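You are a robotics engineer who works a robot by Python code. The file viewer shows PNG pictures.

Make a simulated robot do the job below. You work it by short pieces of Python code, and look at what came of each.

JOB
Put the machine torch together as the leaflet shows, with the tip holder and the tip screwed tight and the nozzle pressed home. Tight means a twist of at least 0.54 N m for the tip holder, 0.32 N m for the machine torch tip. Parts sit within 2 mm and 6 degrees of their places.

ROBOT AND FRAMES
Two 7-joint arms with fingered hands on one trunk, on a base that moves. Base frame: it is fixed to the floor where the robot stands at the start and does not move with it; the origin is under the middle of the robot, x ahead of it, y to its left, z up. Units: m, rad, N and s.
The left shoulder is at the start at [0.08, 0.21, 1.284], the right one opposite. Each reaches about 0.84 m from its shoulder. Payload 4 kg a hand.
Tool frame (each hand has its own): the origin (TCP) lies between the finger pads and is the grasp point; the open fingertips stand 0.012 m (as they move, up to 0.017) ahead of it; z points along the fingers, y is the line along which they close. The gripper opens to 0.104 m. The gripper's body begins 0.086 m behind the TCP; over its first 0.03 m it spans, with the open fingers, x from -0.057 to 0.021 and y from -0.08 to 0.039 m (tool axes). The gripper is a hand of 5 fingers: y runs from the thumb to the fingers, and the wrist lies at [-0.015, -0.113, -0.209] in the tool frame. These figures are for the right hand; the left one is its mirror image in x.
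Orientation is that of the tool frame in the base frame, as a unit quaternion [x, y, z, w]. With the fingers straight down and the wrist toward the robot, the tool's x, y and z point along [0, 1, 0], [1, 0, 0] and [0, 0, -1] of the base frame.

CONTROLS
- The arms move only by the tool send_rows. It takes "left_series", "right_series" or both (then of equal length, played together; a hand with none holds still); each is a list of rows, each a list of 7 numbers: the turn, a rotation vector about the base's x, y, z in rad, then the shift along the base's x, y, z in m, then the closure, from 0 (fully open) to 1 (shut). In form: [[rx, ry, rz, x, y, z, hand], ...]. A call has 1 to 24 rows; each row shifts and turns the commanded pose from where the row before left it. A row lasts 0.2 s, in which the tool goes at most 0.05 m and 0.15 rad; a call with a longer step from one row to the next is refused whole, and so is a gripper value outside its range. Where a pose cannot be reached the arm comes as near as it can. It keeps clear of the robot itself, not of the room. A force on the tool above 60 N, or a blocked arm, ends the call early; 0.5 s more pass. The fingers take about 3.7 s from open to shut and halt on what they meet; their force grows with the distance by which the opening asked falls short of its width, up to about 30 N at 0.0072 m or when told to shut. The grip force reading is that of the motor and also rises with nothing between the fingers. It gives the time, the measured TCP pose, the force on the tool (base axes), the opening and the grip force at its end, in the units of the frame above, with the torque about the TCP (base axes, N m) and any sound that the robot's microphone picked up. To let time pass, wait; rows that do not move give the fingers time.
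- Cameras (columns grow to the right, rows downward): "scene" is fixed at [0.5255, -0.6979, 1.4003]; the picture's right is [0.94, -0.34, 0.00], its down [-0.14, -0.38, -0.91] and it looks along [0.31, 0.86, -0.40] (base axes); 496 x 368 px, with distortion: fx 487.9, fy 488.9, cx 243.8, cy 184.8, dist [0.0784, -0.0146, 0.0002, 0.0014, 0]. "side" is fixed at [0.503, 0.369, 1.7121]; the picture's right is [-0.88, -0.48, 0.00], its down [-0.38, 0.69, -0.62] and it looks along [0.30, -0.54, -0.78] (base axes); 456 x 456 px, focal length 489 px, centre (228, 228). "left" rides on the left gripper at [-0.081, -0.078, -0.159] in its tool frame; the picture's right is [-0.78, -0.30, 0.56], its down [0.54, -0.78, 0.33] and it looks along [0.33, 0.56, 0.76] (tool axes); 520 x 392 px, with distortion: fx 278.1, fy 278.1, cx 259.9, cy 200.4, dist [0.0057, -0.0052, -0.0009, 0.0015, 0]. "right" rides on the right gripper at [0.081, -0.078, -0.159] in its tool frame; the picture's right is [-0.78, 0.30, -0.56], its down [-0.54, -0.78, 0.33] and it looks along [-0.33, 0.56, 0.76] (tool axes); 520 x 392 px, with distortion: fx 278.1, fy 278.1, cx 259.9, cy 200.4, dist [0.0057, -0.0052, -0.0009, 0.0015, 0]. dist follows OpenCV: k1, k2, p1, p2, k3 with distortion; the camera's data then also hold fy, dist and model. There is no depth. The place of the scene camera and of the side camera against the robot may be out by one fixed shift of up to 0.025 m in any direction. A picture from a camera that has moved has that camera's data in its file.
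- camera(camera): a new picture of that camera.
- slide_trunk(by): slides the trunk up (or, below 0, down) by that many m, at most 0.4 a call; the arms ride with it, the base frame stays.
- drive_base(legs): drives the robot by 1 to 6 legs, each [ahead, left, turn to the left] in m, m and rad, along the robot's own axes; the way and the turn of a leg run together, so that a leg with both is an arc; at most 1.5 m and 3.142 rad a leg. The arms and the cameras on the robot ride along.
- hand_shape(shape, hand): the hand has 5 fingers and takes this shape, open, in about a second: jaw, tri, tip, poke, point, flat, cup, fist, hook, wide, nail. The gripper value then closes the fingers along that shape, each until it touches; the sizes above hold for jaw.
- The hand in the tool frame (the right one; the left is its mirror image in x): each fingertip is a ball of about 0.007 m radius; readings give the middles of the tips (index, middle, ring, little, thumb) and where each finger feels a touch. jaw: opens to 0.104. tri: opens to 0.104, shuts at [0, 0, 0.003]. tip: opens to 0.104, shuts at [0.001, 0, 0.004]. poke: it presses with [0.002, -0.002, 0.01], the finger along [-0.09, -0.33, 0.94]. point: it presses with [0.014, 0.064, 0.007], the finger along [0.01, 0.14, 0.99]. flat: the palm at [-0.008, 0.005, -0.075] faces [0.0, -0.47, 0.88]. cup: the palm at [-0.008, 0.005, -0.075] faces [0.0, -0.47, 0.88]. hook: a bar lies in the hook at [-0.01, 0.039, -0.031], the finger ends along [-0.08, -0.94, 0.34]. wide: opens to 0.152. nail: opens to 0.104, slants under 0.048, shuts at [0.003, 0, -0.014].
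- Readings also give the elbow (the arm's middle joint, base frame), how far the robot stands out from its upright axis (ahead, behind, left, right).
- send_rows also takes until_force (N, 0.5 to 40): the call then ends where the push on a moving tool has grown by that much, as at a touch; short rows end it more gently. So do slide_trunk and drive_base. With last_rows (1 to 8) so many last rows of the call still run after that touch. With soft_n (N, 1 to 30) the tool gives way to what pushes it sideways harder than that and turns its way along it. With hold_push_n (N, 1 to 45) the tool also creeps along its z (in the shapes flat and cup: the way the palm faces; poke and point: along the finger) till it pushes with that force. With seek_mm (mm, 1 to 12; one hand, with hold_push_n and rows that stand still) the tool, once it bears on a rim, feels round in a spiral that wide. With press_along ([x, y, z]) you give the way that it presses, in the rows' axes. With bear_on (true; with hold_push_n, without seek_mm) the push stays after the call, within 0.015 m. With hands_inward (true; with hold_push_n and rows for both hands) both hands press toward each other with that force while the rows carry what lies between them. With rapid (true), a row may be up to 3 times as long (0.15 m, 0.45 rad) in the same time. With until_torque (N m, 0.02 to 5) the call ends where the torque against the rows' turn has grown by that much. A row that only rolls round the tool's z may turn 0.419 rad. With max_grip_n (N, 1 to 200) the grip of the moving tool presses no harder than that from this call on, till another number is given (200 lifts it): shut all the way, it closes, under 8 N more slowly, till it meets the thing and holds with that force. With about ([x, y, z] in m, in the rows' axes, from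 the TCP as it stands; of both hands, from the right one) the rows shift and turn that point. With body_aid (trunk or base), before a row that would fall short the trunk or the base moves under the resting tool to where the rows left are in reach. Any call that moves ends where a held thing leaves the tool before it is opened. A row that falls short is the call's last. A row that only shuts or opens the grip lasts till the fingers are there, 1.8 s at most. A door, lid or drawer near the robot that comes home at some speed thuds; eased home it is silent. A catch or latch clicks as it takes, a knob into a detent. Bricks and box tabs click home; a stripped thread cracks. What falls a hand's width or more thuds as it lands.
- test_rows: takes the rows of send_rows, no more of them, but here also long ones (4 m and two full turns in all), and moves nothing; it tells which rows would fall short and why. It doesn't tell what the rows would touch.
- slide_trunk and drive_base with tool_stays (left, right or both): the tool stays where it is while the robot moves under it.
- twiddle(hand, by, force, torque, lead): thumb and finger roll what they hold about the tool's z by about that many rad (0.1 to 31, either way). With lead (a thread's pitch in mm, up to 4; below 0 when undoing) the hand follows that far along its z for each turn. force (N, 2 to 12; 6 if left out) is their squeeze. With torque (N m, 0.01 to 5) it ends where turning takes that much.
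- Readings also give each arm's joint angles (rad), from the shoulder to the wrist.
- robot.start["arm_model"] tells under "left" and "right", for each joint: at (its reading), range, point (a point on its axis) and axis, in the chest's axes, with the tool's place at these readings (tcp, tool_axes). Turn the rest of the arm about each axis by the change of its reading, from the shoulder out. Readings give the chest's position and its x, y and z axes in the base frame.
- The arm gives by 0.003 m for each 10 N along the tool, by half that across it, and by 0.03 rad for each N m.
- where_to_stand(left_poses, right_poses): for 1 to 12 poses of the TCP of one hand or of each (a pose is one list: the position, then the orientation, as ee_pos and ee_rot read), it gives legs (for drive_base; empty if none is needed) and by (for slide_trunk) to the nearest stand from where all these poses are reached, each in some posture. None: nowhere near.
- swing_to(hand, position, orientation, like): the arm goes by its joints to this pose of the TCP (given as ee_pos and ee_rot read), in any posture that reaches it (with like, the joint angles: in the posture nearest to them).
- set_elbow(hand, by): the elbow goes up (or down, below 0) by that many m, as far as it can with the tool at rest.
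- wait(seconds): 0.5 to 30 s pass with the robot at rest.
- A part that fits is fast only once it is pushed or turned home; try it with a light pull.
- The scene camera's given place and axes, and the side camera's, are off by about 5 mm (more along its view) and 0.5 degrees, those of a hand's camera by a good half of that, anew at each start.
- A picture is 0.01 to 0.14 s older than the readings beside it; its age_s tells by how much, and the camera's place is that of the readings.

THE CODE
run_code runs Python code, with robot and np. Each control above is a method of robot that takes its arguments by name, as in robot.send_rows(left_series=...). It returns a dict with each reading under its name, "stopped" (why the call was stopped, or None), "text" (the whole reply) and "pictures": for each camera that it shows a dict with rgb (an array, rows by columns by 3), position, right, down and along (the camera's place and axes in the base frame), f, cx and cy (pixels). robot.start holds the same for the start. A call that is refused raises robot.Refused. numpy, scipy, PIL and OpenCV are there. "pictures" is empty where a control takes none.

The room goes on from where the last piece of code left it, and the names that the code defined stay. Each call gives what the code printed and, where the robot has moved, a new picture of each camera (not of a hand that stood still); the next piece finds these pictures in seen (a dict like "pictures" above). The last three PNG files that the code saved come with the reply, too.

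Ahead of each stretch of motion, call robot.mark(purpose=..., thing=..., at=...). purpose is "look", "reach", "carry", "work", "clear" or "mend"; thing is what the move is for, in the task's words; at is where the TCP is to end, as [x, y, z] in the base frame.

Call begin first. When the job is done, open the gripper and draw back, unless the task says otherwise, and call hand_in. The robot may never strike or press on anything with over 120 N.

Request:
begin()

```text
The code runs in /workdir/runs/start0.
t: 0.0
left_ee_pos: [0.5588, 0.2055, 1.1677]
left_ee_rot: [0.707, 0.708, -0.001, -0.001]
left_ft_force: [0.7, 0.2, 0.2]
left_torque: [0.02, 0.0, 0.0]
left_finger_gap: 0.1035
left_finger_force: 0.3
left_shape: jaw
left_fingertips: [[-0.0055, 0.0579, 0.0028], [0.0114, 0.0592, 0.0043], [0.028, 0.0596, -0.0004], [0.0434, 0.0574, -0.0194], [0.0003, -0.0594, 0.0027]]
left_joint angles: [0.068, 0.998, -0.051, 1.663, 0.065, -2.012, 0.021]
left_elbow: [0.3214, 0.2256, 1.105]
right_ee_pos: [0.5312, -0.26, 1.2221]
right_ee_rot: [0.707, 0.707, 0.0, -0.001]
right_ft_force: [0.1, 0.6, -0.1]
right_torque: [0.01, 0.01, 0.02]
right_finger_gap: 0.1037
right_finger_force: 0.0
right_shape: jaw
right_fingertips: [[0.0056, 0.0581, 0.0028], [-0.0116, 0.0585, 0.0038], [-0.0278, 0.0591, 0.0], [-0.043, 0.0569, -0.0186], [0.0005, -0.0585, 0.0017]]
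right_joint angles: [0.6, 1.239, -0.508, 1.682, 0.709, -2.016, 0.34]
right_elbow: [0.3033, -0.3761, 1.1697]
trunk travel left (down, up): [-0.659, 0.181]
robot x, y, heading: [0.0018, -0.0009, 0.002]
stands out: [0.636, 0.27, 0.278, 0.447]
chest position: [0.0034, -0.001, 1.2832]
chest axes: [[1.0, 0.0, -0.0031], [0.0, 1.0, 0.0004], [0.0031, -0.0004, 1.0]]
at 0 s; pictures: scene, right, left, side
```

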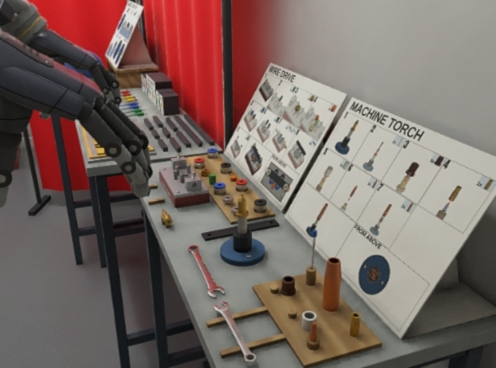

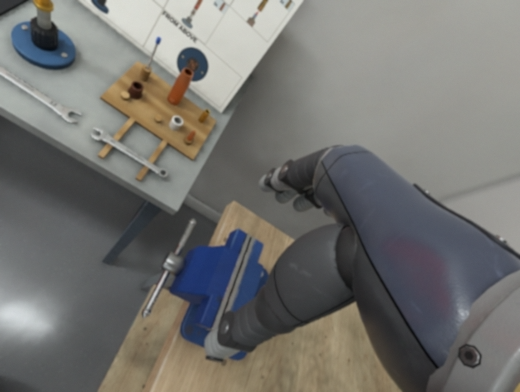

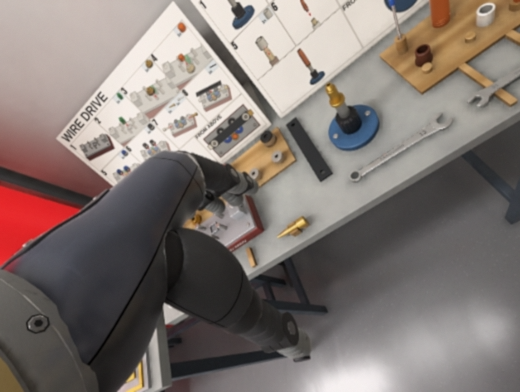

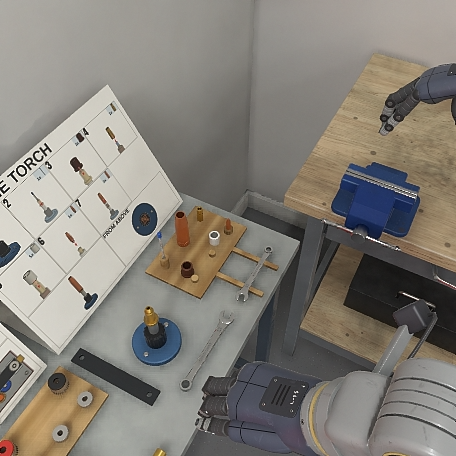

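```python
from PIL import Image
import cv2
print(robot.start.keys())
P=robot.start['pictures']
for k,v in P.items():
    print(k,{a:(b if a!='rgb' else b.shape) for a,b in v.items()})
def crop(p,x0,y0,x1,y1,s=6,name='c.png'):
    im=Image.fromarray(p['rgb'] if isinstance(p,dict) else p).crop((x0,y0,x1,y1)).resize((int((x1-x0)*s),int((y1-y0)*s)),Image.BICUBIC); im.save(name)
crop(P['scene'],280,90,496,340,5,'a.png')
crop(P['side'],0,80,200,360,5,'b.png')
crop(P['scene'],180,180,400,368,6,'c.png')
print(robot.start['arm_model'])
print([m for m in dir(robot) if not m.startswith('_')])
```

```text
dict_keys(['stopped', 'text', 't', 'left_ee_pos', 'left_ee_rot', 'left_ft_force', 'left_torque', 'left_finger_gap', 'left_finger_force', 'left_shape', 'left_fingertips', 'left_joint angles', 'left_elbow', 'right_ee_pos', 'right_ee_rot', 'right_ft_force', 'right_torque', 'right_finger_gap', 'right_finger_force', 'right_shape', 'right_fingertips', 'right_joint angles', 'right_elbow', 'trunk travel left (down, up)', 'robot x, y, heading', 'stands out', 'chest position', 'chest axes', 'pictures', 'arm_model'])
scene {'position': array([ 0.5255, -0.6979,  1.4003]), 'right': array([ 0.9416, -0.3367,  0.    ]), 'down': array([-0.1359, -0.38  , -0.9149]), 'along': array([ 0.3081,  0.8615, -0.4036]), 'f': 487.9, 'cx': 243.8, 'cy': 184.8, 'fy': 488.9, 'dist': array([ 0.0784, -0.0146,  0.0002,  0.0014,  0.    ]), 'model': 'radial', 'age_s': 0.111, 'rgb': (368, 496, 3)}
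right {'position': array([ 0.4523, -0.1787,  1.3803]), 'right': array([ 0.2958, -0.7765,  0.5564]), 'down': array([-0.7768, -0.5346, -0.3332]), 'along': array([ 0.5561, -0.3336, -0.7613]), 'f': 278.1, 'cx': 259.9, 'cy': 200.4, 'fy': 278.1, 'dist': array([ 0.0057, -0.0052, -0.0009,  0.0015,  0.    ]), 'model': 'radial', 'age_s': 0.134, 'rgb': (392, 520, 3)}
left {'position': array([0.4815, 0.1239, 1.3279]), 'right': array([-0.2964, -0.7763, -0.5563]), 'down': array([-0.7784,  0.5339, -0.3303]), 'along': array([ 0.5534,  0.3351, -0.7625]), 'f': 278.1, 'cx': 259.9, 'cy': 200.4, 'fy': 278.1, 'dist': array([ 0.0057, -0.0052, -0.0009,  0.0015,  0.    ]), 'model': 'radial', 'age_s': 0.129, 'rgb': (392, 520, 3)}
side {'position': array([0.503 , 0.369 , 1.7121]), 'right': array([-0.8766, -0.4811,  0.    ]), 'down': array([-0.3771,  0.687 , -0.6211]), 'along': array([ 0.2989, -0.5445, -0.7837]), 'f': 488.9, 'cx': 228.0, 'cy': 228.0, 'age_s': 0.115, 'rgb': (456, 456, 3)}
{'left': {'at': [0.06807, 0.99833, -0.05044, 1.66365, 0.0644, -2.01219, 0.02059], 'range': [[-1.8675, 1.8675], [-1.15192, 2.16421], [-2.56563, 2.56563], [0.03491, 2.56563], [-2.86234, 2.86234], [-2.00713, 2.00713], [-3.00197, 3.00197]], 'point': [[0.0758, 0.2106, 0.0702], [0.076, 0.2105, 0.0002], [0.1517, 0.2157, -0.0483], [0.3173, 0.2279, -0.1783], [0.3438, 0.225, -0.0839], [0.4377, 0.2213, 0.0971], [0.4801, 0.2213, 0.0414]], 'axis': [[-0.0031, 0.0004, 1.0], [0.068, -0.9977, 0.0006], [-0.8403, -0.0569, 0.5391], [0.0408, -0.9983, -0.0418], [-0.4604, 0.0183, -0.8875], [-0.0163, -0.9998, -0.0122], [-0.6058, 0.0002, 0.7956]], 'slides': [False, False, False, False, False, False, False], 'tcp': [0.5522, 0.2062, -0.1115], 'tool_axes': [[0.0, 1.0, -0.0003], [1.0, 0.0, 0.005], [0.005, -0.0003, -1.0]]}, 'right': {'at': [0.59987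, 1.23988, -0.50824, 1.6832, 0.70791, -2.01655, 0.33964], 'range': [[-1.8675, 1.8675], [-1.15192, 2.16421], [-2.56563, 2.56563], [0.03491, 2.56563], [-2.86234, 2.86234], [-2.00713, 2.00713], [-3.00197, 3.00197]], 'point': [[0.0758, -0.2094, 0.0704], [0.076, -0.2095, 0.0004], [0.1464, -0.2575, -0.0286], [0.3004, -0.3745, -0.1128], [0.3236, -0.3356, -0.0259], [0.4084, -0.2744, 0.1493], [0.4508, -0.2743, 0.0936]], 'axis': [[0.0031, -0.0004, -1.0], [-0.5645, -0.8254, -0.0014], [0.7816, -0.534, -0.3223], [-0.364, -0.8102, 0.4595], [0.4156, 0.3002, 0.8586], [0.2654, -0.9429, 0.2012], [0.6058, 0.0007, -0.7956]], 'slides': [False, False, False, False, False, False, False], 'tcp': [0.5229, -0.2592, -0.0594], 'tool_axes': [[-0.0003, 1.0, 0.0006], [1.0, 0.0003, 0.005], [0.005, 0.0006, -1.0]]}}
['Refused', 'start']
at 0 s; pictures: a.png, b.png, c.png
```

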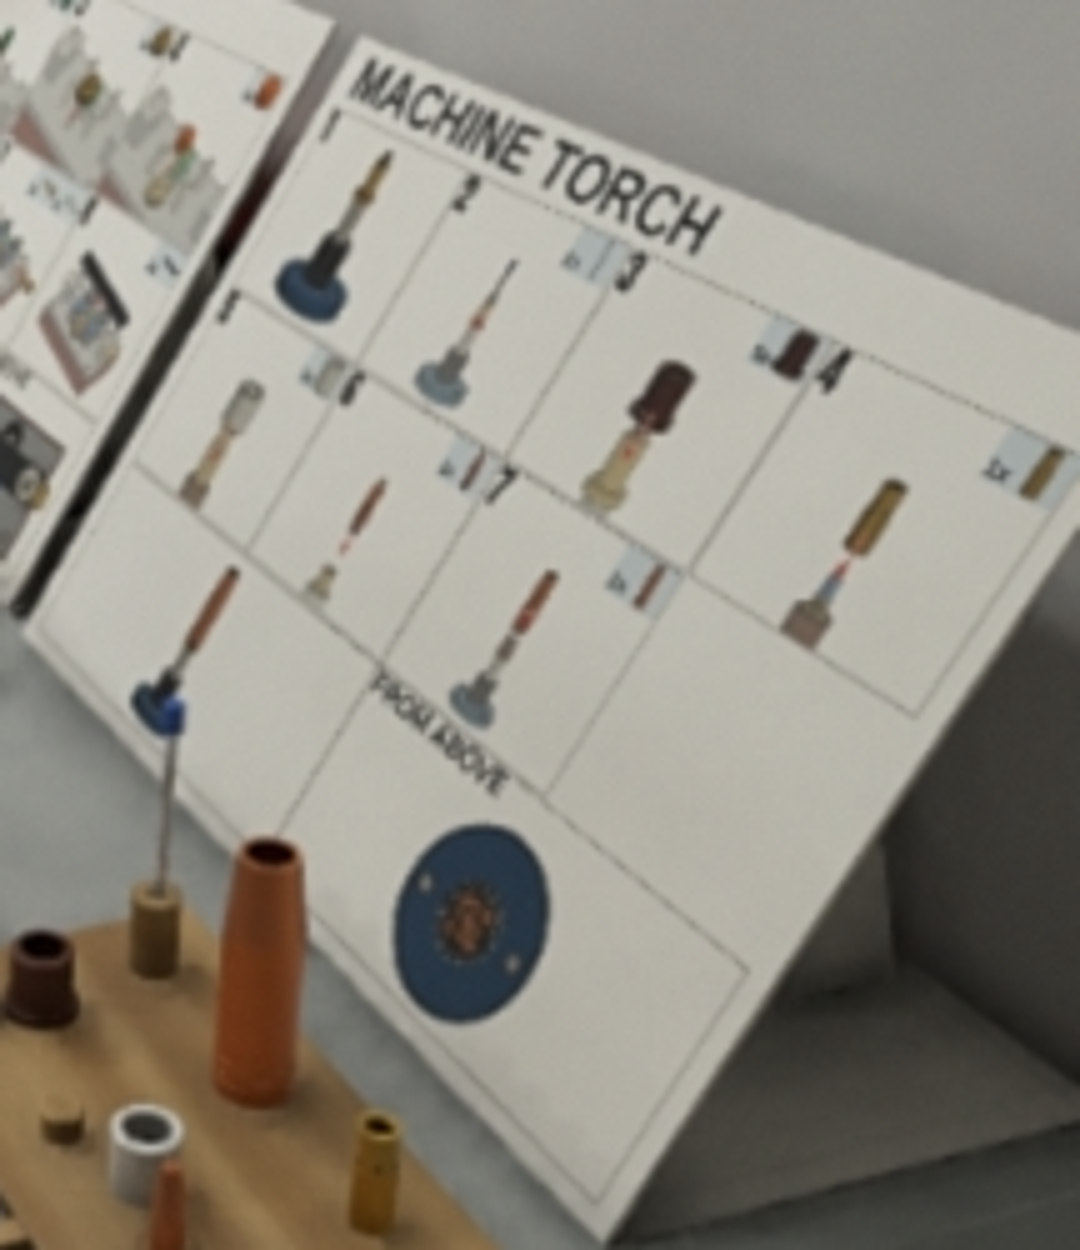

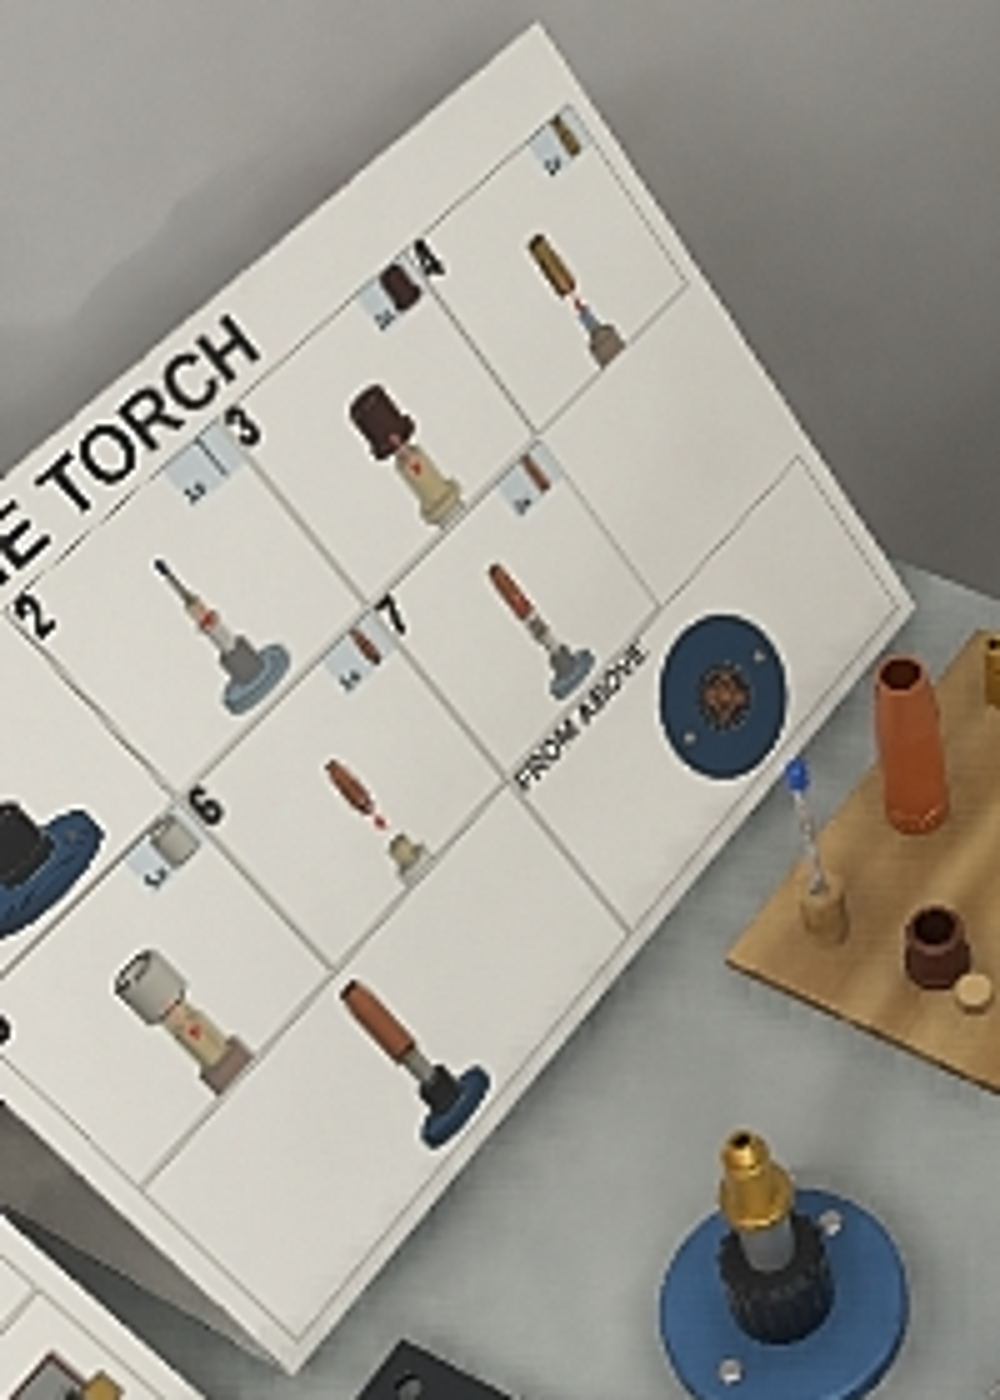

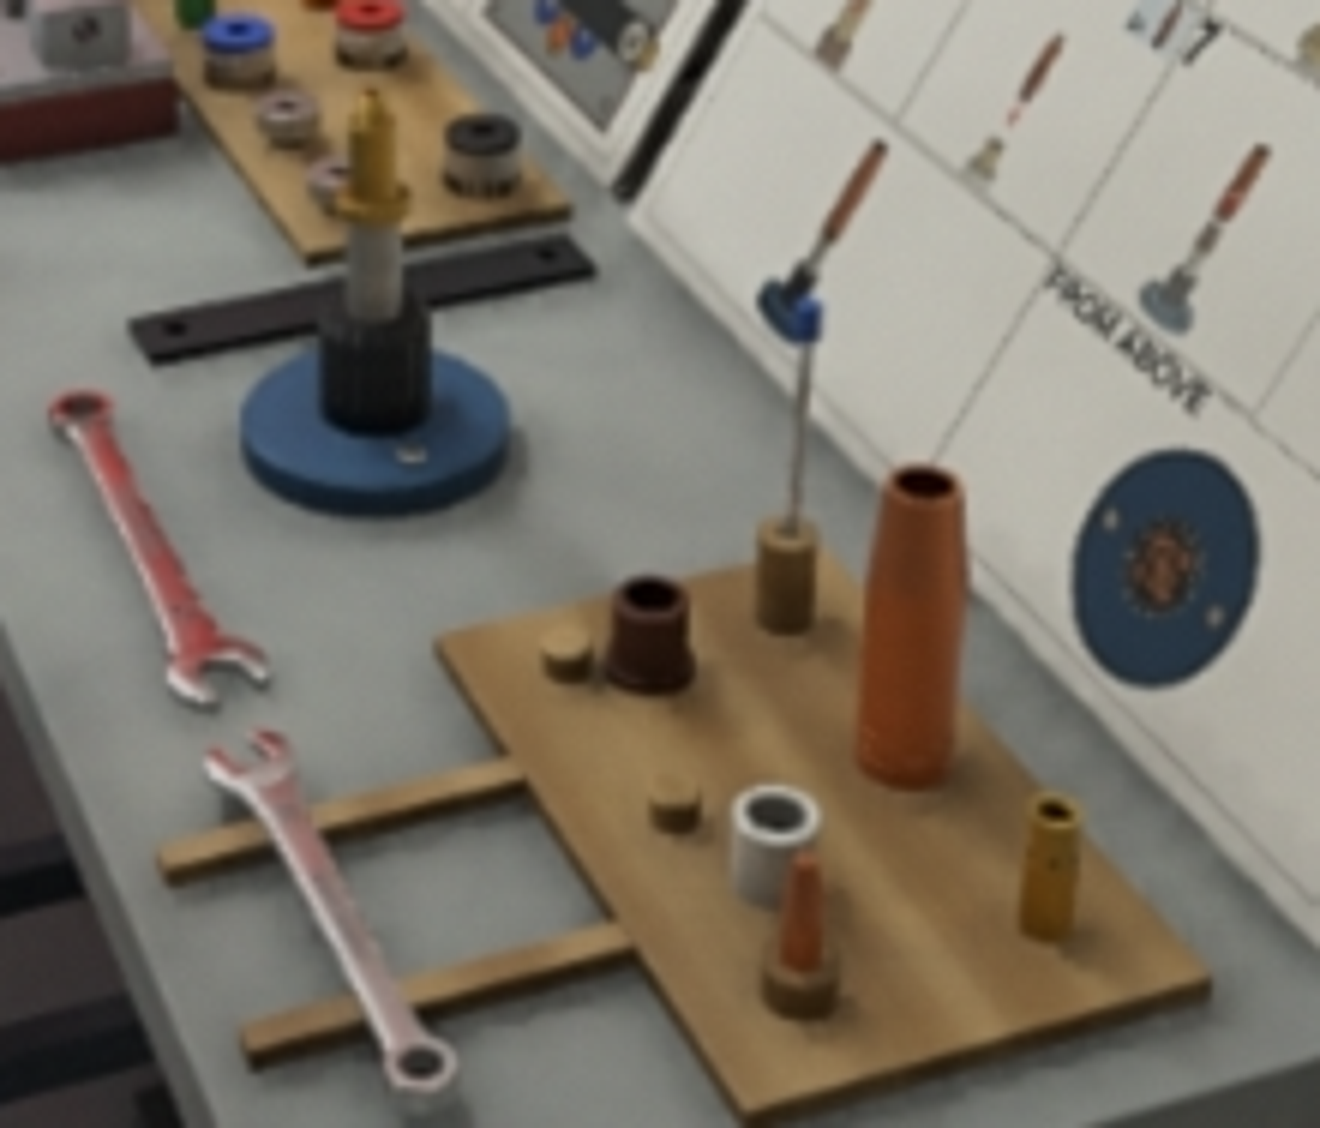

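```python
def grab(cam,n=6):
    ims=[]
    for i in range(n):
        r=robot.camera(camera=cam); p=r['pictures'][cam]; ims.append(p['rgb'].astype(float))
    p=dict(p); p['rgb']=np.clip(np.mean(ims,0),0,255).astype(np.uint8); p['sd']=np.std(ims,0).mean(); p['t']=r.get('t')
    return p
S0={c:grab(c,4) for c in ['scene','side','left','right']}
print({c:(S0[c]['sd'],S0[c]['t']) for c in S0})
crop(S0['side'],135,190,285,320,8,'a.png')
crop(S0['right'],0,0,230,190,6,'b.png')
crop(S0['left'],300,0,520,190,6,'c.png')
```

```text
{'scene': (np.float64(0.6036238492492038), None), 'side': (np.float64(0.6028008076014979), None), 'left': (np.float64(6.401058957151974), None), 'right': (np.float64(3.6957001582439473), None)}
at 0 s; pictures: a.png, b.png, c.png
```

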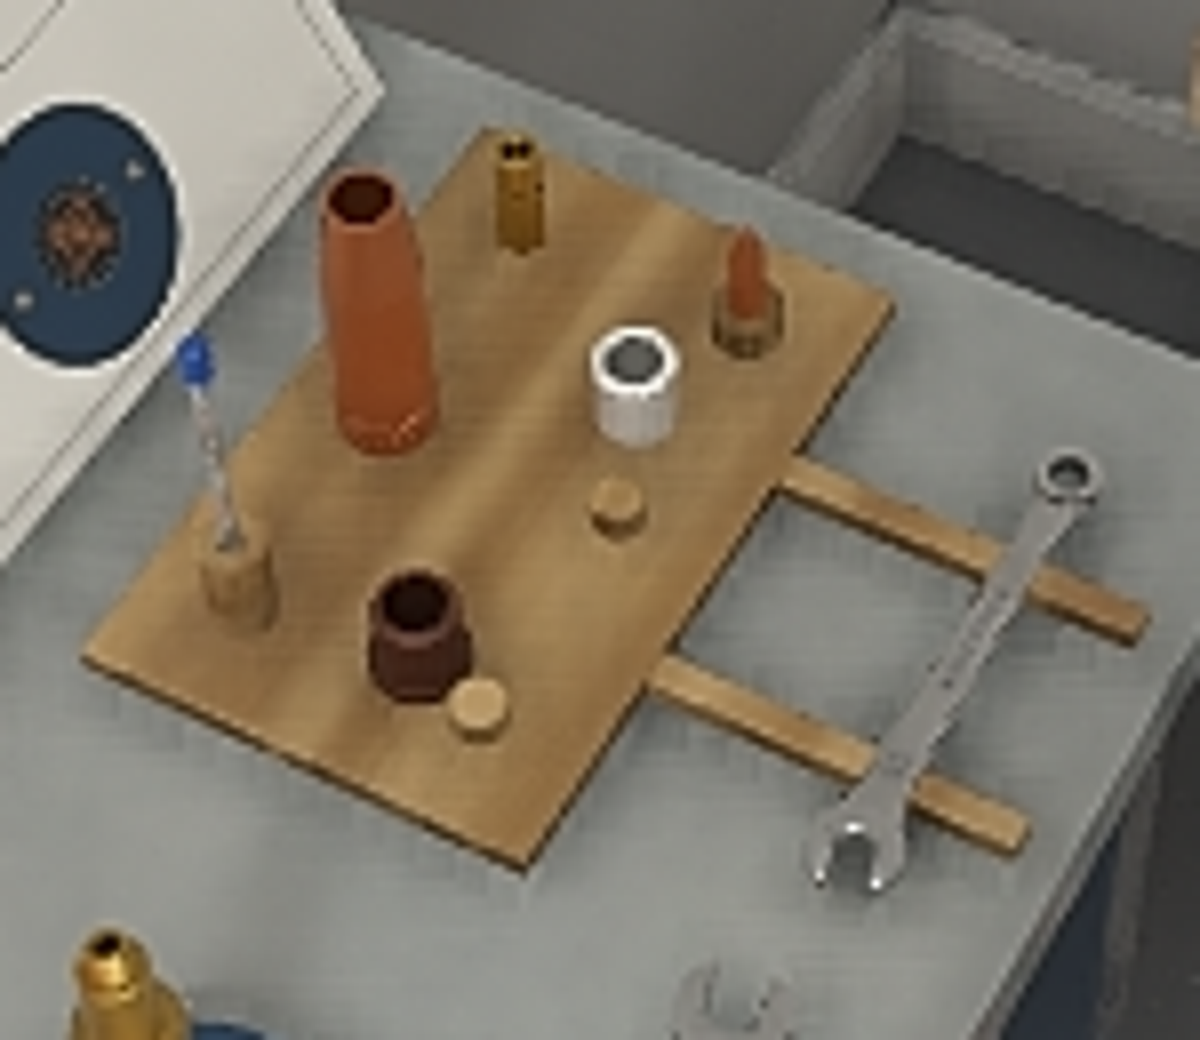

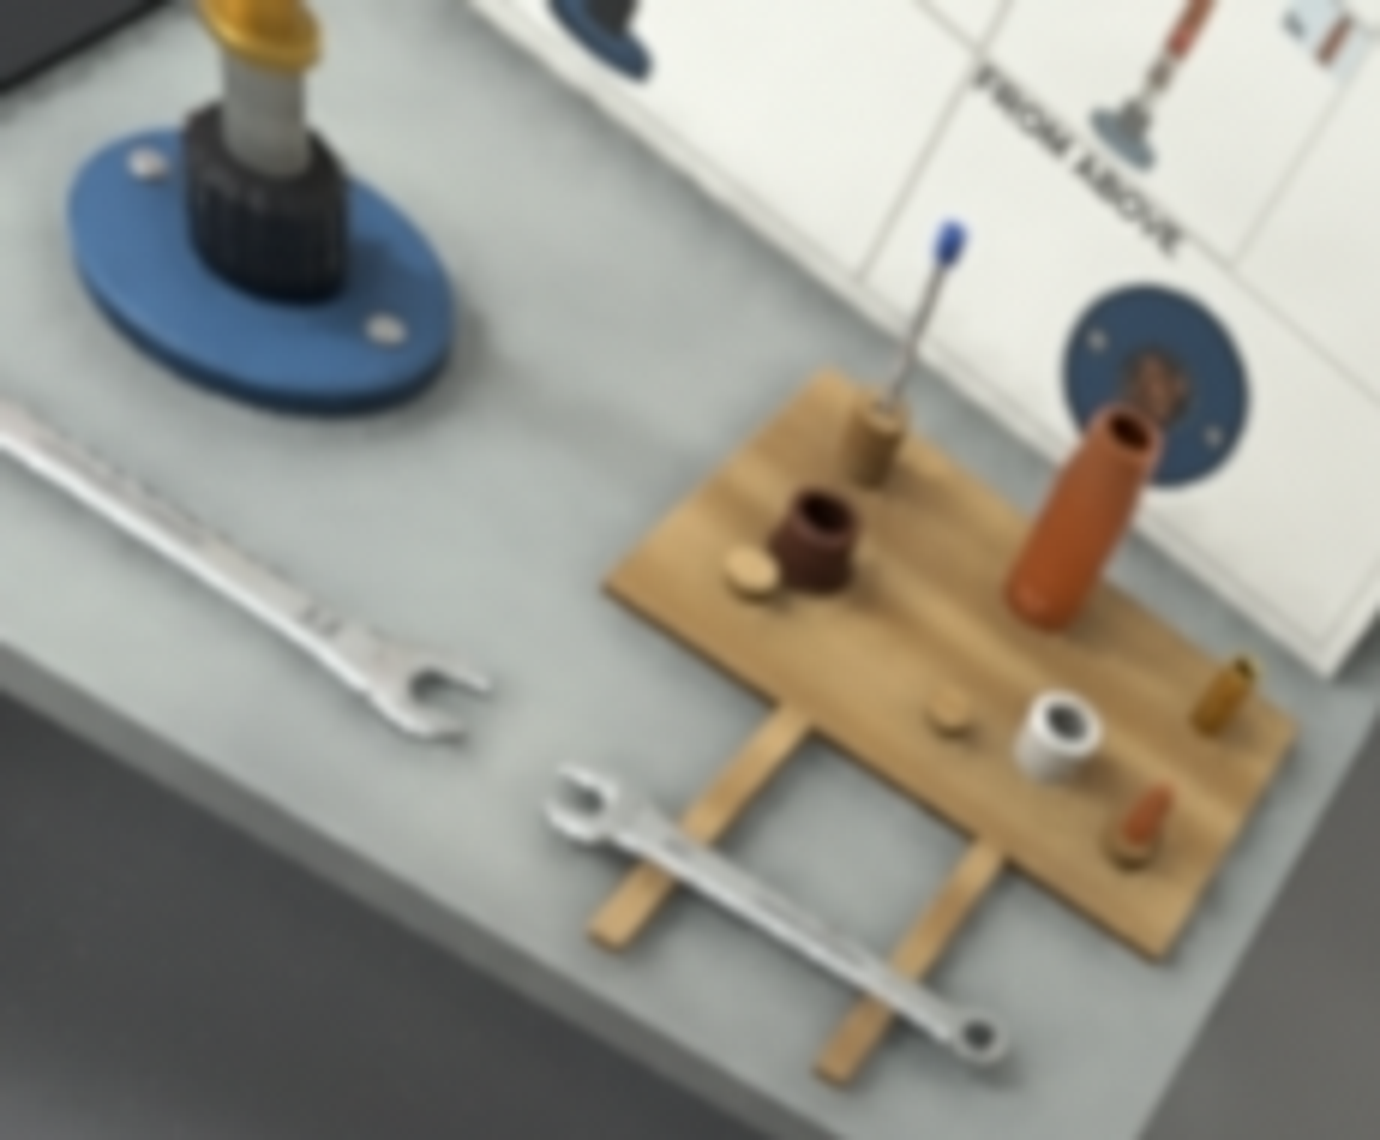

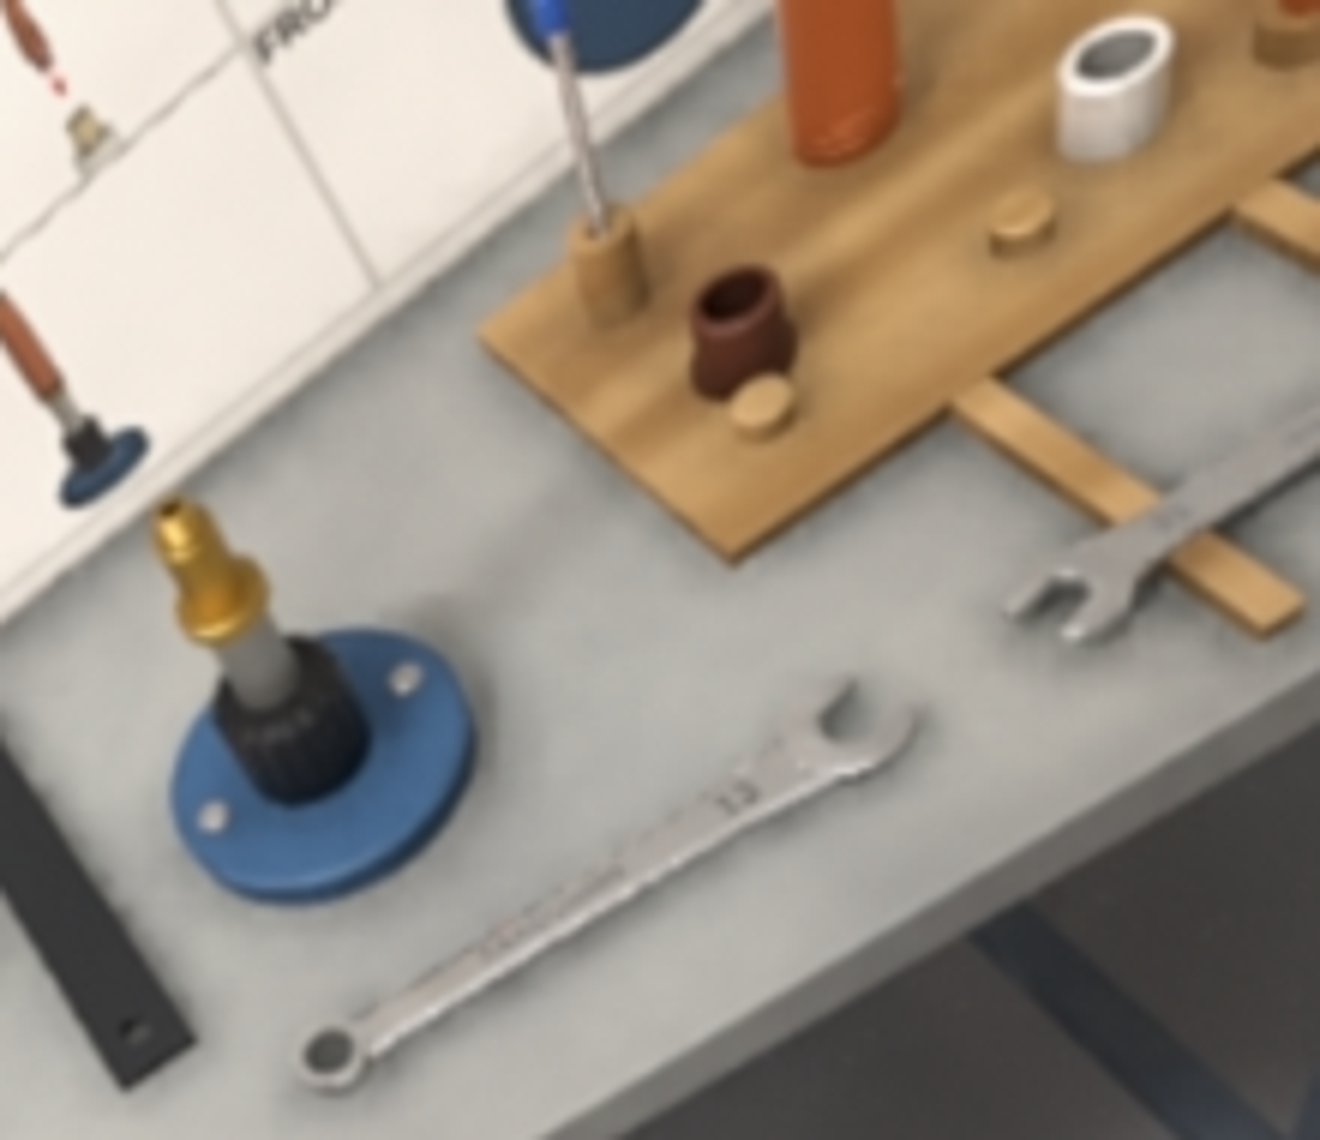

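```python
from scipy.spatial.transform import Rotation as Rot
from scipy.optimize import least_squares
np.set_printoptions(precision=4,suppress=True,linewidth=160)
def camRt(p):
    R=np.array([p['right'],p['down'],p['along']],float)
    U,_,Vt=np.linalg.svd(R); return U@Vt,np.array(p['position'],float)
def proj(p,X,d=None):
    R,c=camRt(p); X=np.atleast_2d(X)
    Y=(X-c)@R.T
    if d is not None: Y=Rot.from_rotvec(d[:3]).apply(Y-d[3:6])
    x=Y[:,0]/Y[:,2]; y=Y[:,1]/Y[:,2]
    k=p.get('dist',np.zeros(5)); r2=x*x+y*y; f=1+k[0]*r2+k[1]*r2*r2+k[4]*r2**3
    xd=x*f+2*k[2]*x*y+k[3]*(r2+2*x*x); yd=y*f+k[2]*(r2+2*y*y)+2*k[3]*x*y
    return np.c_[p['f']*xd+p['cx'],p.get('fy',p['f'])*yd+p['cy']]
def ray(p,uv,d=None):
    R,c=camRt(p)
    K=np.array([[p['f'],0,p['cx']],[0,p.get('fy',p['f']),p['cy']],[0,0,1.]])
    n=cv2.undistortPoints(np.array(uv,float).reshape(1,1,2),K,np.array(p.get('dist',np.zeros(5)),float)).ravel()
    v=np.r_[n,1.]
    if d is not None:
        v=Rot.from_rotvec(d[:3]).inv().apply(v); c=c+R.T@d[3:6]
    v=R.T@v
    return c,v/np.linalg.norm(v)
def onz(p,uv,z,d=None):
    c,v=ray(p,uv,d); return c+v*(z-c[2])/v[2]
def tri(rs):
    A=sum(np.eye(3)-np.outer(v,v) for c,v in rs); b=sum((np.eye(3)-np.outer(v,v))@c for c,v in rs); return np.linalg.solve(A,b)
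def cv(dct,x0,y0,s): return {k:(x0+a/s,y0+b/s) for k,(a,b) in dct.items()}
O={}
O['scene']=cv(dict(torch=(371,95),lhead=(808,319),lhold=(789,532),ins=(650,595),noz=(924,482),dif=(777,812),tip=(806,855),th=(1054,809),p1=(567,645),p2=(675,793),c1=(437,640),c2=(748,1108),c3=(1210,977),sring=(421,1061),lring=(80,407),b1=(411,452)),180,180,6)
O['side']=cv(dict(torch=(108,943),lhead=(196,360),lhold=(231,540),ins=(415,600),noz=(360,197),dif=(634,360),tip=(746,233),th=(516,149),p1=(479,703),p2=(617,500),c1=(526,864),c2=(895,295),c3=(485,127),c4=(82,652),sring=(1068,473)),135,190,8)
O['side'].update(cv(dict(b1=(831,1221),b2=(731,1370)),0,80,5))
O['right']=cv(dict(lhead=(949,243),lhold=(882,415),ins=(823,511),noz=(1128,430),dif=(1066,720),tip=(1167,788),th=(1243,668),p1=(751,570),p2=(952,708),c1=(603,580),c2=(1160,957),c3=(1298,722),c4=(828,368),sring=(978,1035),b1=(385,328),b2=(147,163)),0,0,6)
O['left']=cv(dict(torch=(172,510),lhold=(601,228),ins=(736,295),dif=(1116,55),p1=(762,402),p2=(1022,218),c1=(733,558),c4=(478,332),b1=(405,678),b2=(213,816),lring=(329,1052)),300,0,6)
views=[(c,S0[c],O[c]) for c in O]
def BA(views,sig=0.4,verbose=True):
    cams=['scene','side','right','left']
    names=sorted({k for _,_,o in views for k in o if sum(k in oo for _,_,oo in views)>1})
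    X0=np.array([tri([ray(p,o[n]) for c,p,o in views if n in o]) for n in names])
    pr={'scene':[.009]*3+[.015]*3,'side':[.009]*3+[.015]*3,'right':[.005]*3+[.003]*3,'left':[.005]*3+[.003]*3}
    def res(x):
        D={c:x[6*i:6*i+6] for i,c in enumerate(cams)}; X=x[24:].reshape(-1,3); r=[]
        for c,p,o in views:
            ids=[i for i,n in enumerate(names) if n in o]
            r.append(((proj(p,X[ids],D[c])-np.array([o[names[i]] for i in ids]))/sig).ravel())
        for c in cams: r.append(D[c]/pr[c])
        return np.concatenate(r)
    s=least_squares(res,np.r_[np.zeros(24),X0.ravel()],loss='soft_l1',x_scale=0.01)
    D={c:s.x[6*i:6*i+6] for i,c in enumerate(cams)}; X=dict(zip(names,s.x[24:].reshape(-1,3)))
    C=np.sqrt(np.diag(np.linalg.inv(s.jac.T@s.jac)))
    if verbose:
        for c in cams: print(c,D[c])
        for i,n in enumerate(names): print(n,X[n],C[24+3*i:27+3*i],[round(float(np.linalg.norm(proj(p,X[n],D[c])[0]-o[n])),2) for c,p,o in views if n in o])
    return D,X
D,X=BA(views)
```

```text
scene [-0.0028 -0.0048 -0.0036  0.0068 -0.0025  0.0089]
side [-0.0024  0.0055 -0.0014 -0.0085 -0.0005  0.0032]
right [ 0.0024 -0.0005  0.0041 -0.0002  0.001   0.0012]
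left [-0.0011  0.0011 -0.0004 -0.001   0.0002 -0.0012]
b1 [0.8175 0.0599 0.9003] [0.0058 0.0032 0.0073] [0.12, 0.08, 0.09, 0.05]
b2 [0.8163 0.1253 0.9005] [0.0059 0.0036 0.0074] [0.12, 0.01, 0.13]
c1 [ 0.7942 -0.0226  0.8898] [0.0055 0.0029 0.0073] [0.31, 0.25, 0.42, 0.21]
c2 [ 0.7964 -0.2201  0.8912] [0.0055 0.0039 0.0073] [0.15, 0.08, 0.24]
c3 [ 0.9239 -0.2182  0.8911] [0.0071 0.0041 0.0074] [0.17, 0.06, 0.3]
c4 [ 0.9226 -0.0214  0.8898] [0.0073 0.0031 0.0076] [0.06, 0.18, 0.17]
dif [ 0.8377 -0.1525  0.914 ] [0.006  0.0034 0.007 ] [0.15, 0.18, 0.19, 0.18]
ins [ 0.8454 -0.0593  0.9179] [0.0061 0.003  0.007 ] [0.38, 0.27, 0.44, 0.11]
lhead [ 0.8946 -0.052   0.9927] [0.0066 0.003  0.0061] [0.11, 0.18, 0.14]
lhold [ 0.8932 -0.0508  0.9216] [0.0067 0.003  0.007 ] [0.31, 0.16, 1.16, 0.14]
lring [0.7285 0.1353 0.8933] [0.0048 0.0037 0.0075] [0.18, 0.15]
noz [ 0.8938 -0.1199  0.9805] [0.0066 0.0032 0.0062] [0.1, 0.08, 0.09]
p1 [ 0.8237 -0.0511  0.9001] [0.0058 0.003  0.0072] [0.05, 0.07, 0.17, 0.26]
p2 [ 0.8248 -0.1206  0.8994] [0.0058 0.0032 0.0072] [0.08, 0.04, 0.39, 0.18]
sring [ 0.7282 -0.1854  0.8964] [0.0047 0.0035 0.0073] [0.07, 0.15, 0.05]
th [ 0.8944 -0.1894  0.9274] [0.0067 0.0037 0.0069] [0.03, 0.05, 0.09]
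tip [ 0.8251 -0.1901  0.9325] [0.0058 0.0036 0.0068] [0.15, 0.11, 0.29]
torch [0.8162 0.0923 1.0118] [0.0057 0.0032 0.0058] [0.07, 0.17, 0.12]
at 0 s; pictures: none, as the robot has not moved
```

```python
def T(**k): 
    rs=[ray(S0[c],uv,D[c]) for c,uv in k.items()]; x=tri(rs)
    return x,[round(float(np.linalg.norm(np.cross(x-c,v))),4) for c,v in rs]
print('bench corner',T(side=(285,197),right=(235,201)))
print('vise knob',T(side=(361,229),right=(173,263)))
print('table corner',T(side=(300,241),right=(175,210)))
print('leaflet low right',T(side=(183,201),right=(221,113),scene=(401.5,338.5)))
print('leaflet low left',T(side=(58,354.5),left=(281,117),scene=(284.5,216)))
c,v=ray(S0['side'],(107.5,84.5),D['side']); print('leaflet top right',c+v*(-0.224-c[1])/v[1])
c,v=ray(S0['scene'],(352,97),D['scene']); print('leaflet top left',c+v*(0.22-c[1])/v[1])
for uv in [(350,165),(420,188),(333,207),(405,235)]: print(onz(S0['side'],uv,1.0,D['side']))
qd=[0.7071,0.7071,0,0]
poses=[[0.895,-0.052,0.99]+qd,[0.895,-0.19,0.915]+qd,[0.825,-0.19,0.915]+qd,[0.816,0.092,1.0]+qd,[0.816,0.092,1.16]+qd,[0.845,-0.06,0.91]+qd]
r=robot.where_to_stand(right_poses=poses); print(r)
crop(S0['scene'],295,295,375,360,14,'a.png')
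crop(S0['side'],185,198,245,250,18,'b.png')
```

```text
bench corner (array([ 0.7621, -0.3366,  0.8954]), [0.0029, 0.0029])
vise knob (array([ 0.5719, -0.2683,  0.9634]), [0.0023, 0.0023])
table corner (array([ 0.6806, -0.2411,  0.8879]), [0.0014, 0.0014])
leaflet low right (array([ 0.9575, -0.2186,  0.8886]), [0.0003, 0.0013, 0.0011])
leaflet low left (array([0.956 , 0.1982, 0.8925]), [0.0011, 0.0015, 0.0007])
leaflet top right [ 1.1111 -0.224   1.1412]
leaflet top left [1.1171 0.22   1.1447]
[ 0.6473 -0.3886  1.    ]
[ 0.5033 -0.3932  1.    ]
[ 0.6361 -0.2639  1.    ]
[ 0.4957 -0.2633  1.    ]
{'stopped': None, 'text': 'legs: [[0.3, 0.0, 0.0]]\nby: 0.0', 'legs': [[0.3, 0.0, 0.0]], 'by': 0.0, 'pictures': {}}
at 0 s; pictures: scene, side, a.png, b.png
```

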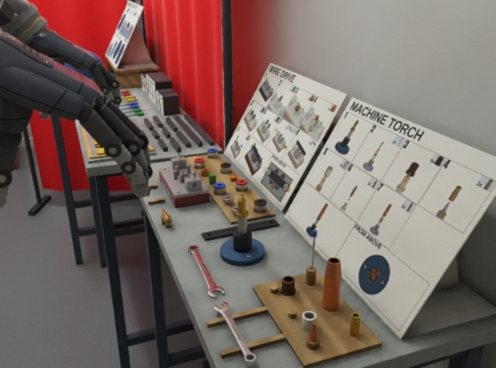

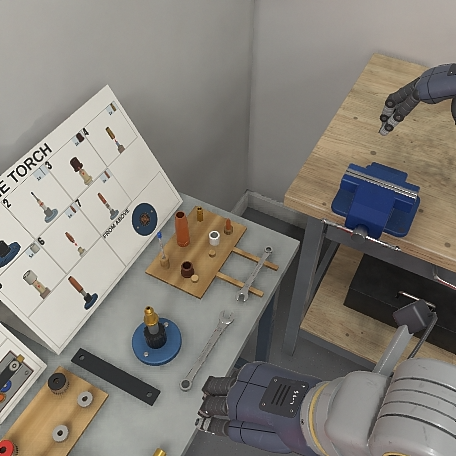

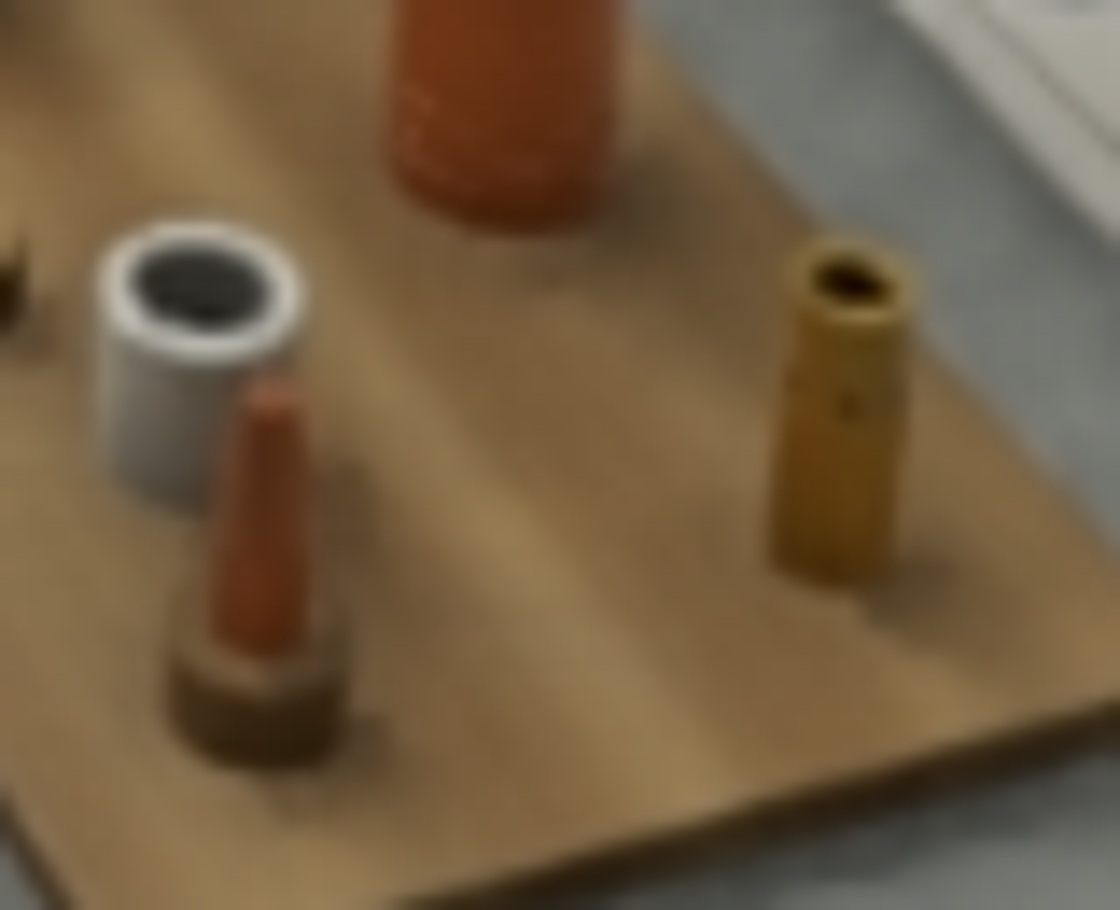

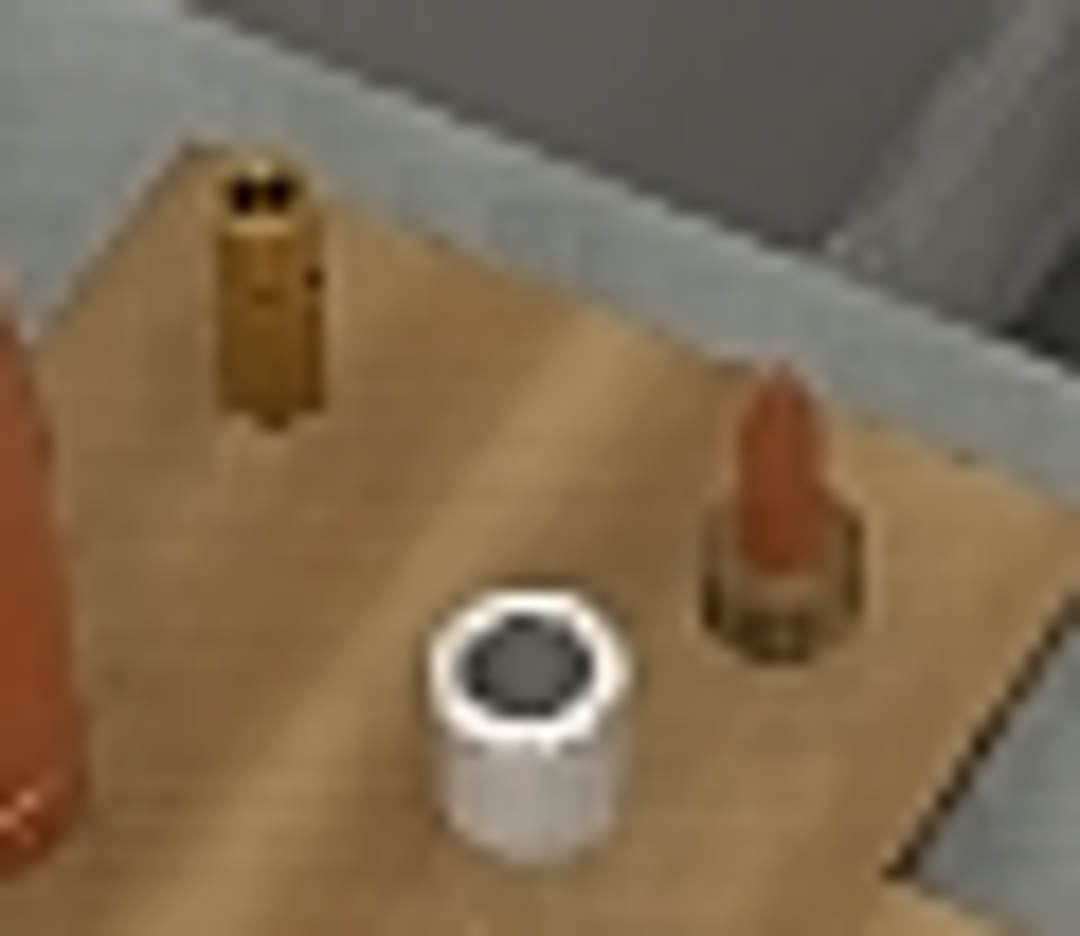

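```python
AM=robot.start['arm_model']
def fk(h,q):
    m=AM[h]; R=np.eye(3); t=np.zeros(3); pts=[]
    for i in range(7):
        a=np.array(m['axis'][i]); a/=np.linalg.norm(a); p=np.array(m['point'][i])
        pts.append(R@p+t)
        Ri=Rot.from_rotvec(a*(q[i]-m['at'][i])).as_matrix(); ti=p-Ri@p
        t=R@ti+t; R=R@Ri
    return R@np.array(m['tcp'])+t, R@np.array(m['tool_axes']).T, np.array(pts)
RD=np.array([[0,1,0],[1,0,0],[0,0,-1.]]).T
def Rz(a): return Rot.from_rotvec([0,0,a]).as_matrix()
def ik(h,p,R,chest,q0=None):
    rg=np.array(AM[h]['range']); mid=rg.mean(1); hw=(rg[:,1]-rg[:,0])/2
    q0=np.clip(np.array(AM[h]['at']) if q0 is None else np.array(q0),rg[:,0]+.01,rg[:,1]-.01)
    def f(q):
        a,B,_=fk(h,q); return np.r_[(a+chest-p)*100,Rot.from_matrix(B@R.T).as_rotvec()*20,0.3*((q-mid)/hw)**3]
    s=least_squares(f,q0,bounds=(rg[:,0],rg[:,1]))
    return s.x,np.linalg.norm(s.fun[:6]),fk(h,s.x)[2][3]+chest
for chest in [np.array([.33,.12,1.283]),np.array([.33,.12,1.38])]:
  print(chest)
  for p in [[.895,-.052,.99],[.895,-.19,.915],[.816,.092,1.0],[.816,.092,1.15],[.73,-.12,.9]]:
    for yaw in [-.7,0,.7,1.3]:
        q,e,el=ik('right',np.array(p),Rz(yaw)@RD,chest); print(p,yaw,q.round(2),round(e,2),el.round(2))
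```

```text
[0.33  0.12  1.283]
[0.895, -0.052, 0.99] -0.7 [-0.98  1.05  1.3   1.49 -1.23 -1.15  0.34] 0.0 [0.53 0.14 1.13]
[0.895, -0.052, 0.99] 0 [ 0.77  1.12 -1.45  1.62  0.66 -1.25  0.84] 0.0 [ 0.59 -0.29  1.15]
[0.895, -0.052, 0.99] 0.7 [ 0.82  1.07 -1.29  1.45  1.16 -1.12 -0.22] 0.0 [ 0.57 -0.29  1.13]
[0.895, -0.052, 0.99] 1.3 [ 0.7   1.17 -1.25  1.12  1.61 -1.3  -1.01] 0.0 [ 0.6  -0.28  1.16]
[0.895, -0.19, 0.915] -0.7 [-0.63  0.78  1.22  1.44 -0.8  -1.08  0.12] 0.0 [0.56 0.05 1.07]
[0.895, -0.19, 0.915] 0 [ 0.85  0.58 -0.82  1.44  0.43 -1.2   0.01] 0.0 [ 0.5  -0.21  1.03]
[0.895, -0.19, 0.915] 0.7 [ 0.98  0.89 -1.11  1.17  1.21 -1.16 -0.78] 0.0 [ 0.52 -0.29  1.09]
[0.895, -0.19, 0.915] 1.3 [ 0.79  1.1  -1.18  0.76  1.62 -1.39 -1.49] 0.0 [ 0.58 -0.29  1.14]
[0.816, 0.092, 1.0] -0.7 [ 0.09  1.57 -1.84  1.54  1.05 -1.68  2.19] 0.0 [ 0.7  -0.14  1.29]
[0.816, 0.092, 1.0] 0 [ 0.4   1.32 -1.65  1.77  0.68 -1.44  1.44] 0.0 [ 0.67 -0.22  1.21]
[0.816, 0.092, 1.0] 0.7 [ 0.61  1.09 -1.45  1.75  0.88 -1.16  0.39] 0.0 [ 0.61 -0.26  1.14]
[0.816, 0.092, 1.0] 1.3 [ 0.58  1.12 -1.36  1.52  1.39 -1.16 -0.49] 0.0 [ 0.62 -0.25  1.15]
[0.816, 0.092, 1.15] -0.7 [ 0.12  1.89 -1.63  1.54  1.33 -1.83  2.03] 0.0 [ 0.69 -0.14  1.38]
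[0.816, 0.092, 1.15] 0 [ 0.39  1.7  -1.4   1.77  1.1  -1.59  1.36] 0.0 [ 0.67 -0.22  1.32]
[0.816, 0.092, 1.15] 0.7 [ 0.55  1.51 -1.24  1.75  1.28 -1.33  0.47] 0.0 [ 0.65 -0.26  1.26]
[0.816, 0.092, 1.15] 1.3 [ 0.53  1.46 -1.18  1.52  1.65 -1.35 -0.34] 0.0 [ 0.65 -0.26  1.24]
[0.73, -0.12, 0.9] -0.7 [ 0.78 -0.13 -0.84  2.01 -0.52 -1.42  0.68] 0.0 [ 0.36 -0.06  0.99]
[0.73, -0.12, 0.9] 0 [-0.48 -0.17  0.62  2.05  0.17 -1.27 -0.09] 0.0 [ 0.34 -0.11  0.99]
[0.73, -0.12, 0.9] 0.7 [ 0.78  0.07 -0.35  1.87  0.59 -1.61 -0.99] 0.0 [ 0.4  -0.1   0.98]
[0.73, -0.12, 0.9] 1.3 [ 1.39  0.95 -1.67  1.63  1.52 -1.21 -1.13] 0.0 [ 0.43 -0.33  1.11]
[0.33 0.12 1.38]
[0.895, -0.052, 0.99] -0.7 [-0.92  0.72  1.14  1.35 -0.99 -1.12  0.58] 0.0 [0.51 0.07 1.15]
[0.895, -0.052, 0.99] 0 [ 0.58  0.53 -0.92  1.47  0.19 -1.19  0.39] 0.0 [ 0.52 -0.18  1.12]
[0.895, -0.052, 0.99] 0.7 [ 0.76  0.76 -1.14  1.31  0.94 -1.06 -0.44] 0.0 [ 0.54 -0.24  1.16]
[0.895, -0.052, 0.99] 1.3 [ 0.64  0.97 -1.18  0.97  1.47 -1.23 -1.19] 0.0 [ 0.59 -0.25  1.2 ]
[0.895, -0.19, 0.915] -0.7 [-0.48  0.51  0.92  1.21 -0.65 -0.94  0.41] 0.0 [ 0.52 -0.01  1.11]
[0.895, -0.19, 0.915] 0 [ 0.58  0.4  -0.41  1.22  0.3  -0.96 -0.23] 0.0 [ 0.49 -0.15  1.1 ]
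[0.895, -0.19, 0.915] 0.7 [ 0.83  0.71 -0.88  0.92  1.08 -1.06 -1.04] 0.0 [ 0.52 -0.24  1.14]
[0.895, -0.19, 0.915] 1.3 [ 0.61  0.97 -0.91  0.42  1.43 -1.32 -1.76] 0.01 [ 0.6  -0.24  1.2 ]
[0.816, 0.092, 1.0] -0.7 [-1.24  0.6   0.89  1.41 -1.02 -1.45  1.01] 0.0 [0.44 0.07 1.13]
[0.816, 0.092, 1.0] 0 [-0.78  0.3   0.33  1.64 -0.36 -1.33  0.42] 0.0 [ 0.45 -0.04  1.09]
[0.816, 0.092, 1.0] 0.7 [ 0.58  0.59 -1.24  1.61  0.55 -1.15  0.03] 0.0 [ 0.53 -0.19  1.13]
[0.816, 0.092, 1.0] 1.3 [ 0.57  0.83 -1.31  1.39  1.19 -1.12 -0.68] 0.0 [ 0.58 -0.22  1.18]
[0.816, 0.092, 1.15] -0.7 [ 0.1   1.7  -1.79  1.57  1.17 -1.72  2.15] 0.0 [ 0.7  -0.14  1.43]
[0.816, 0.092, 1.15] 0 [ 0.39  1.49 -1.59  1.8   0.85 -1.47  1.45] 0.0 [ 0.67 -0.22  1.36]
[0.816, 0.092, 1.15] 0.7 [ 0.59  1.28 -1.41  1.78  1.04 -1.19  0.46] 0.0 [ 0.63 -0.27  1.29]
[0.816, 0.092, 1.15] 1.3 [ 0.57  1.25 -1.32  1.55  1.5  -1.21 -0.42] 0.0 [ 0.63 -0.26  1.28]
[0.73, -0.12, 0.9] -0.7 [ 0.59 -0.22 -0.6   1.74 -0.57 -1.08  0.81] 0.0 [ 0.33 -0.05  1.09]
[0.73, -0.12, 0.9] 0 [ 0.   -0.23  0.17  1.78  0.16 -0.93 -0.21] 0.0 [ 0.32 -0.09  1.09]
[0.73, -0.12, 0.9] 0.7 [-0.48 -0.04  0.89  1.62  0.62 -1.32 -1.17] 0.0 [ 0.38 -0.09  1.08]
[0.73, -0.12, 0.9] 1.3 [ 1.18  0.3  -0.96  1.39  0.89 -1.55 -1.55] 0.0 [ 0.42 -0.17  1.09]
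at 0 s; pictures: none, as the robot has not moved
```

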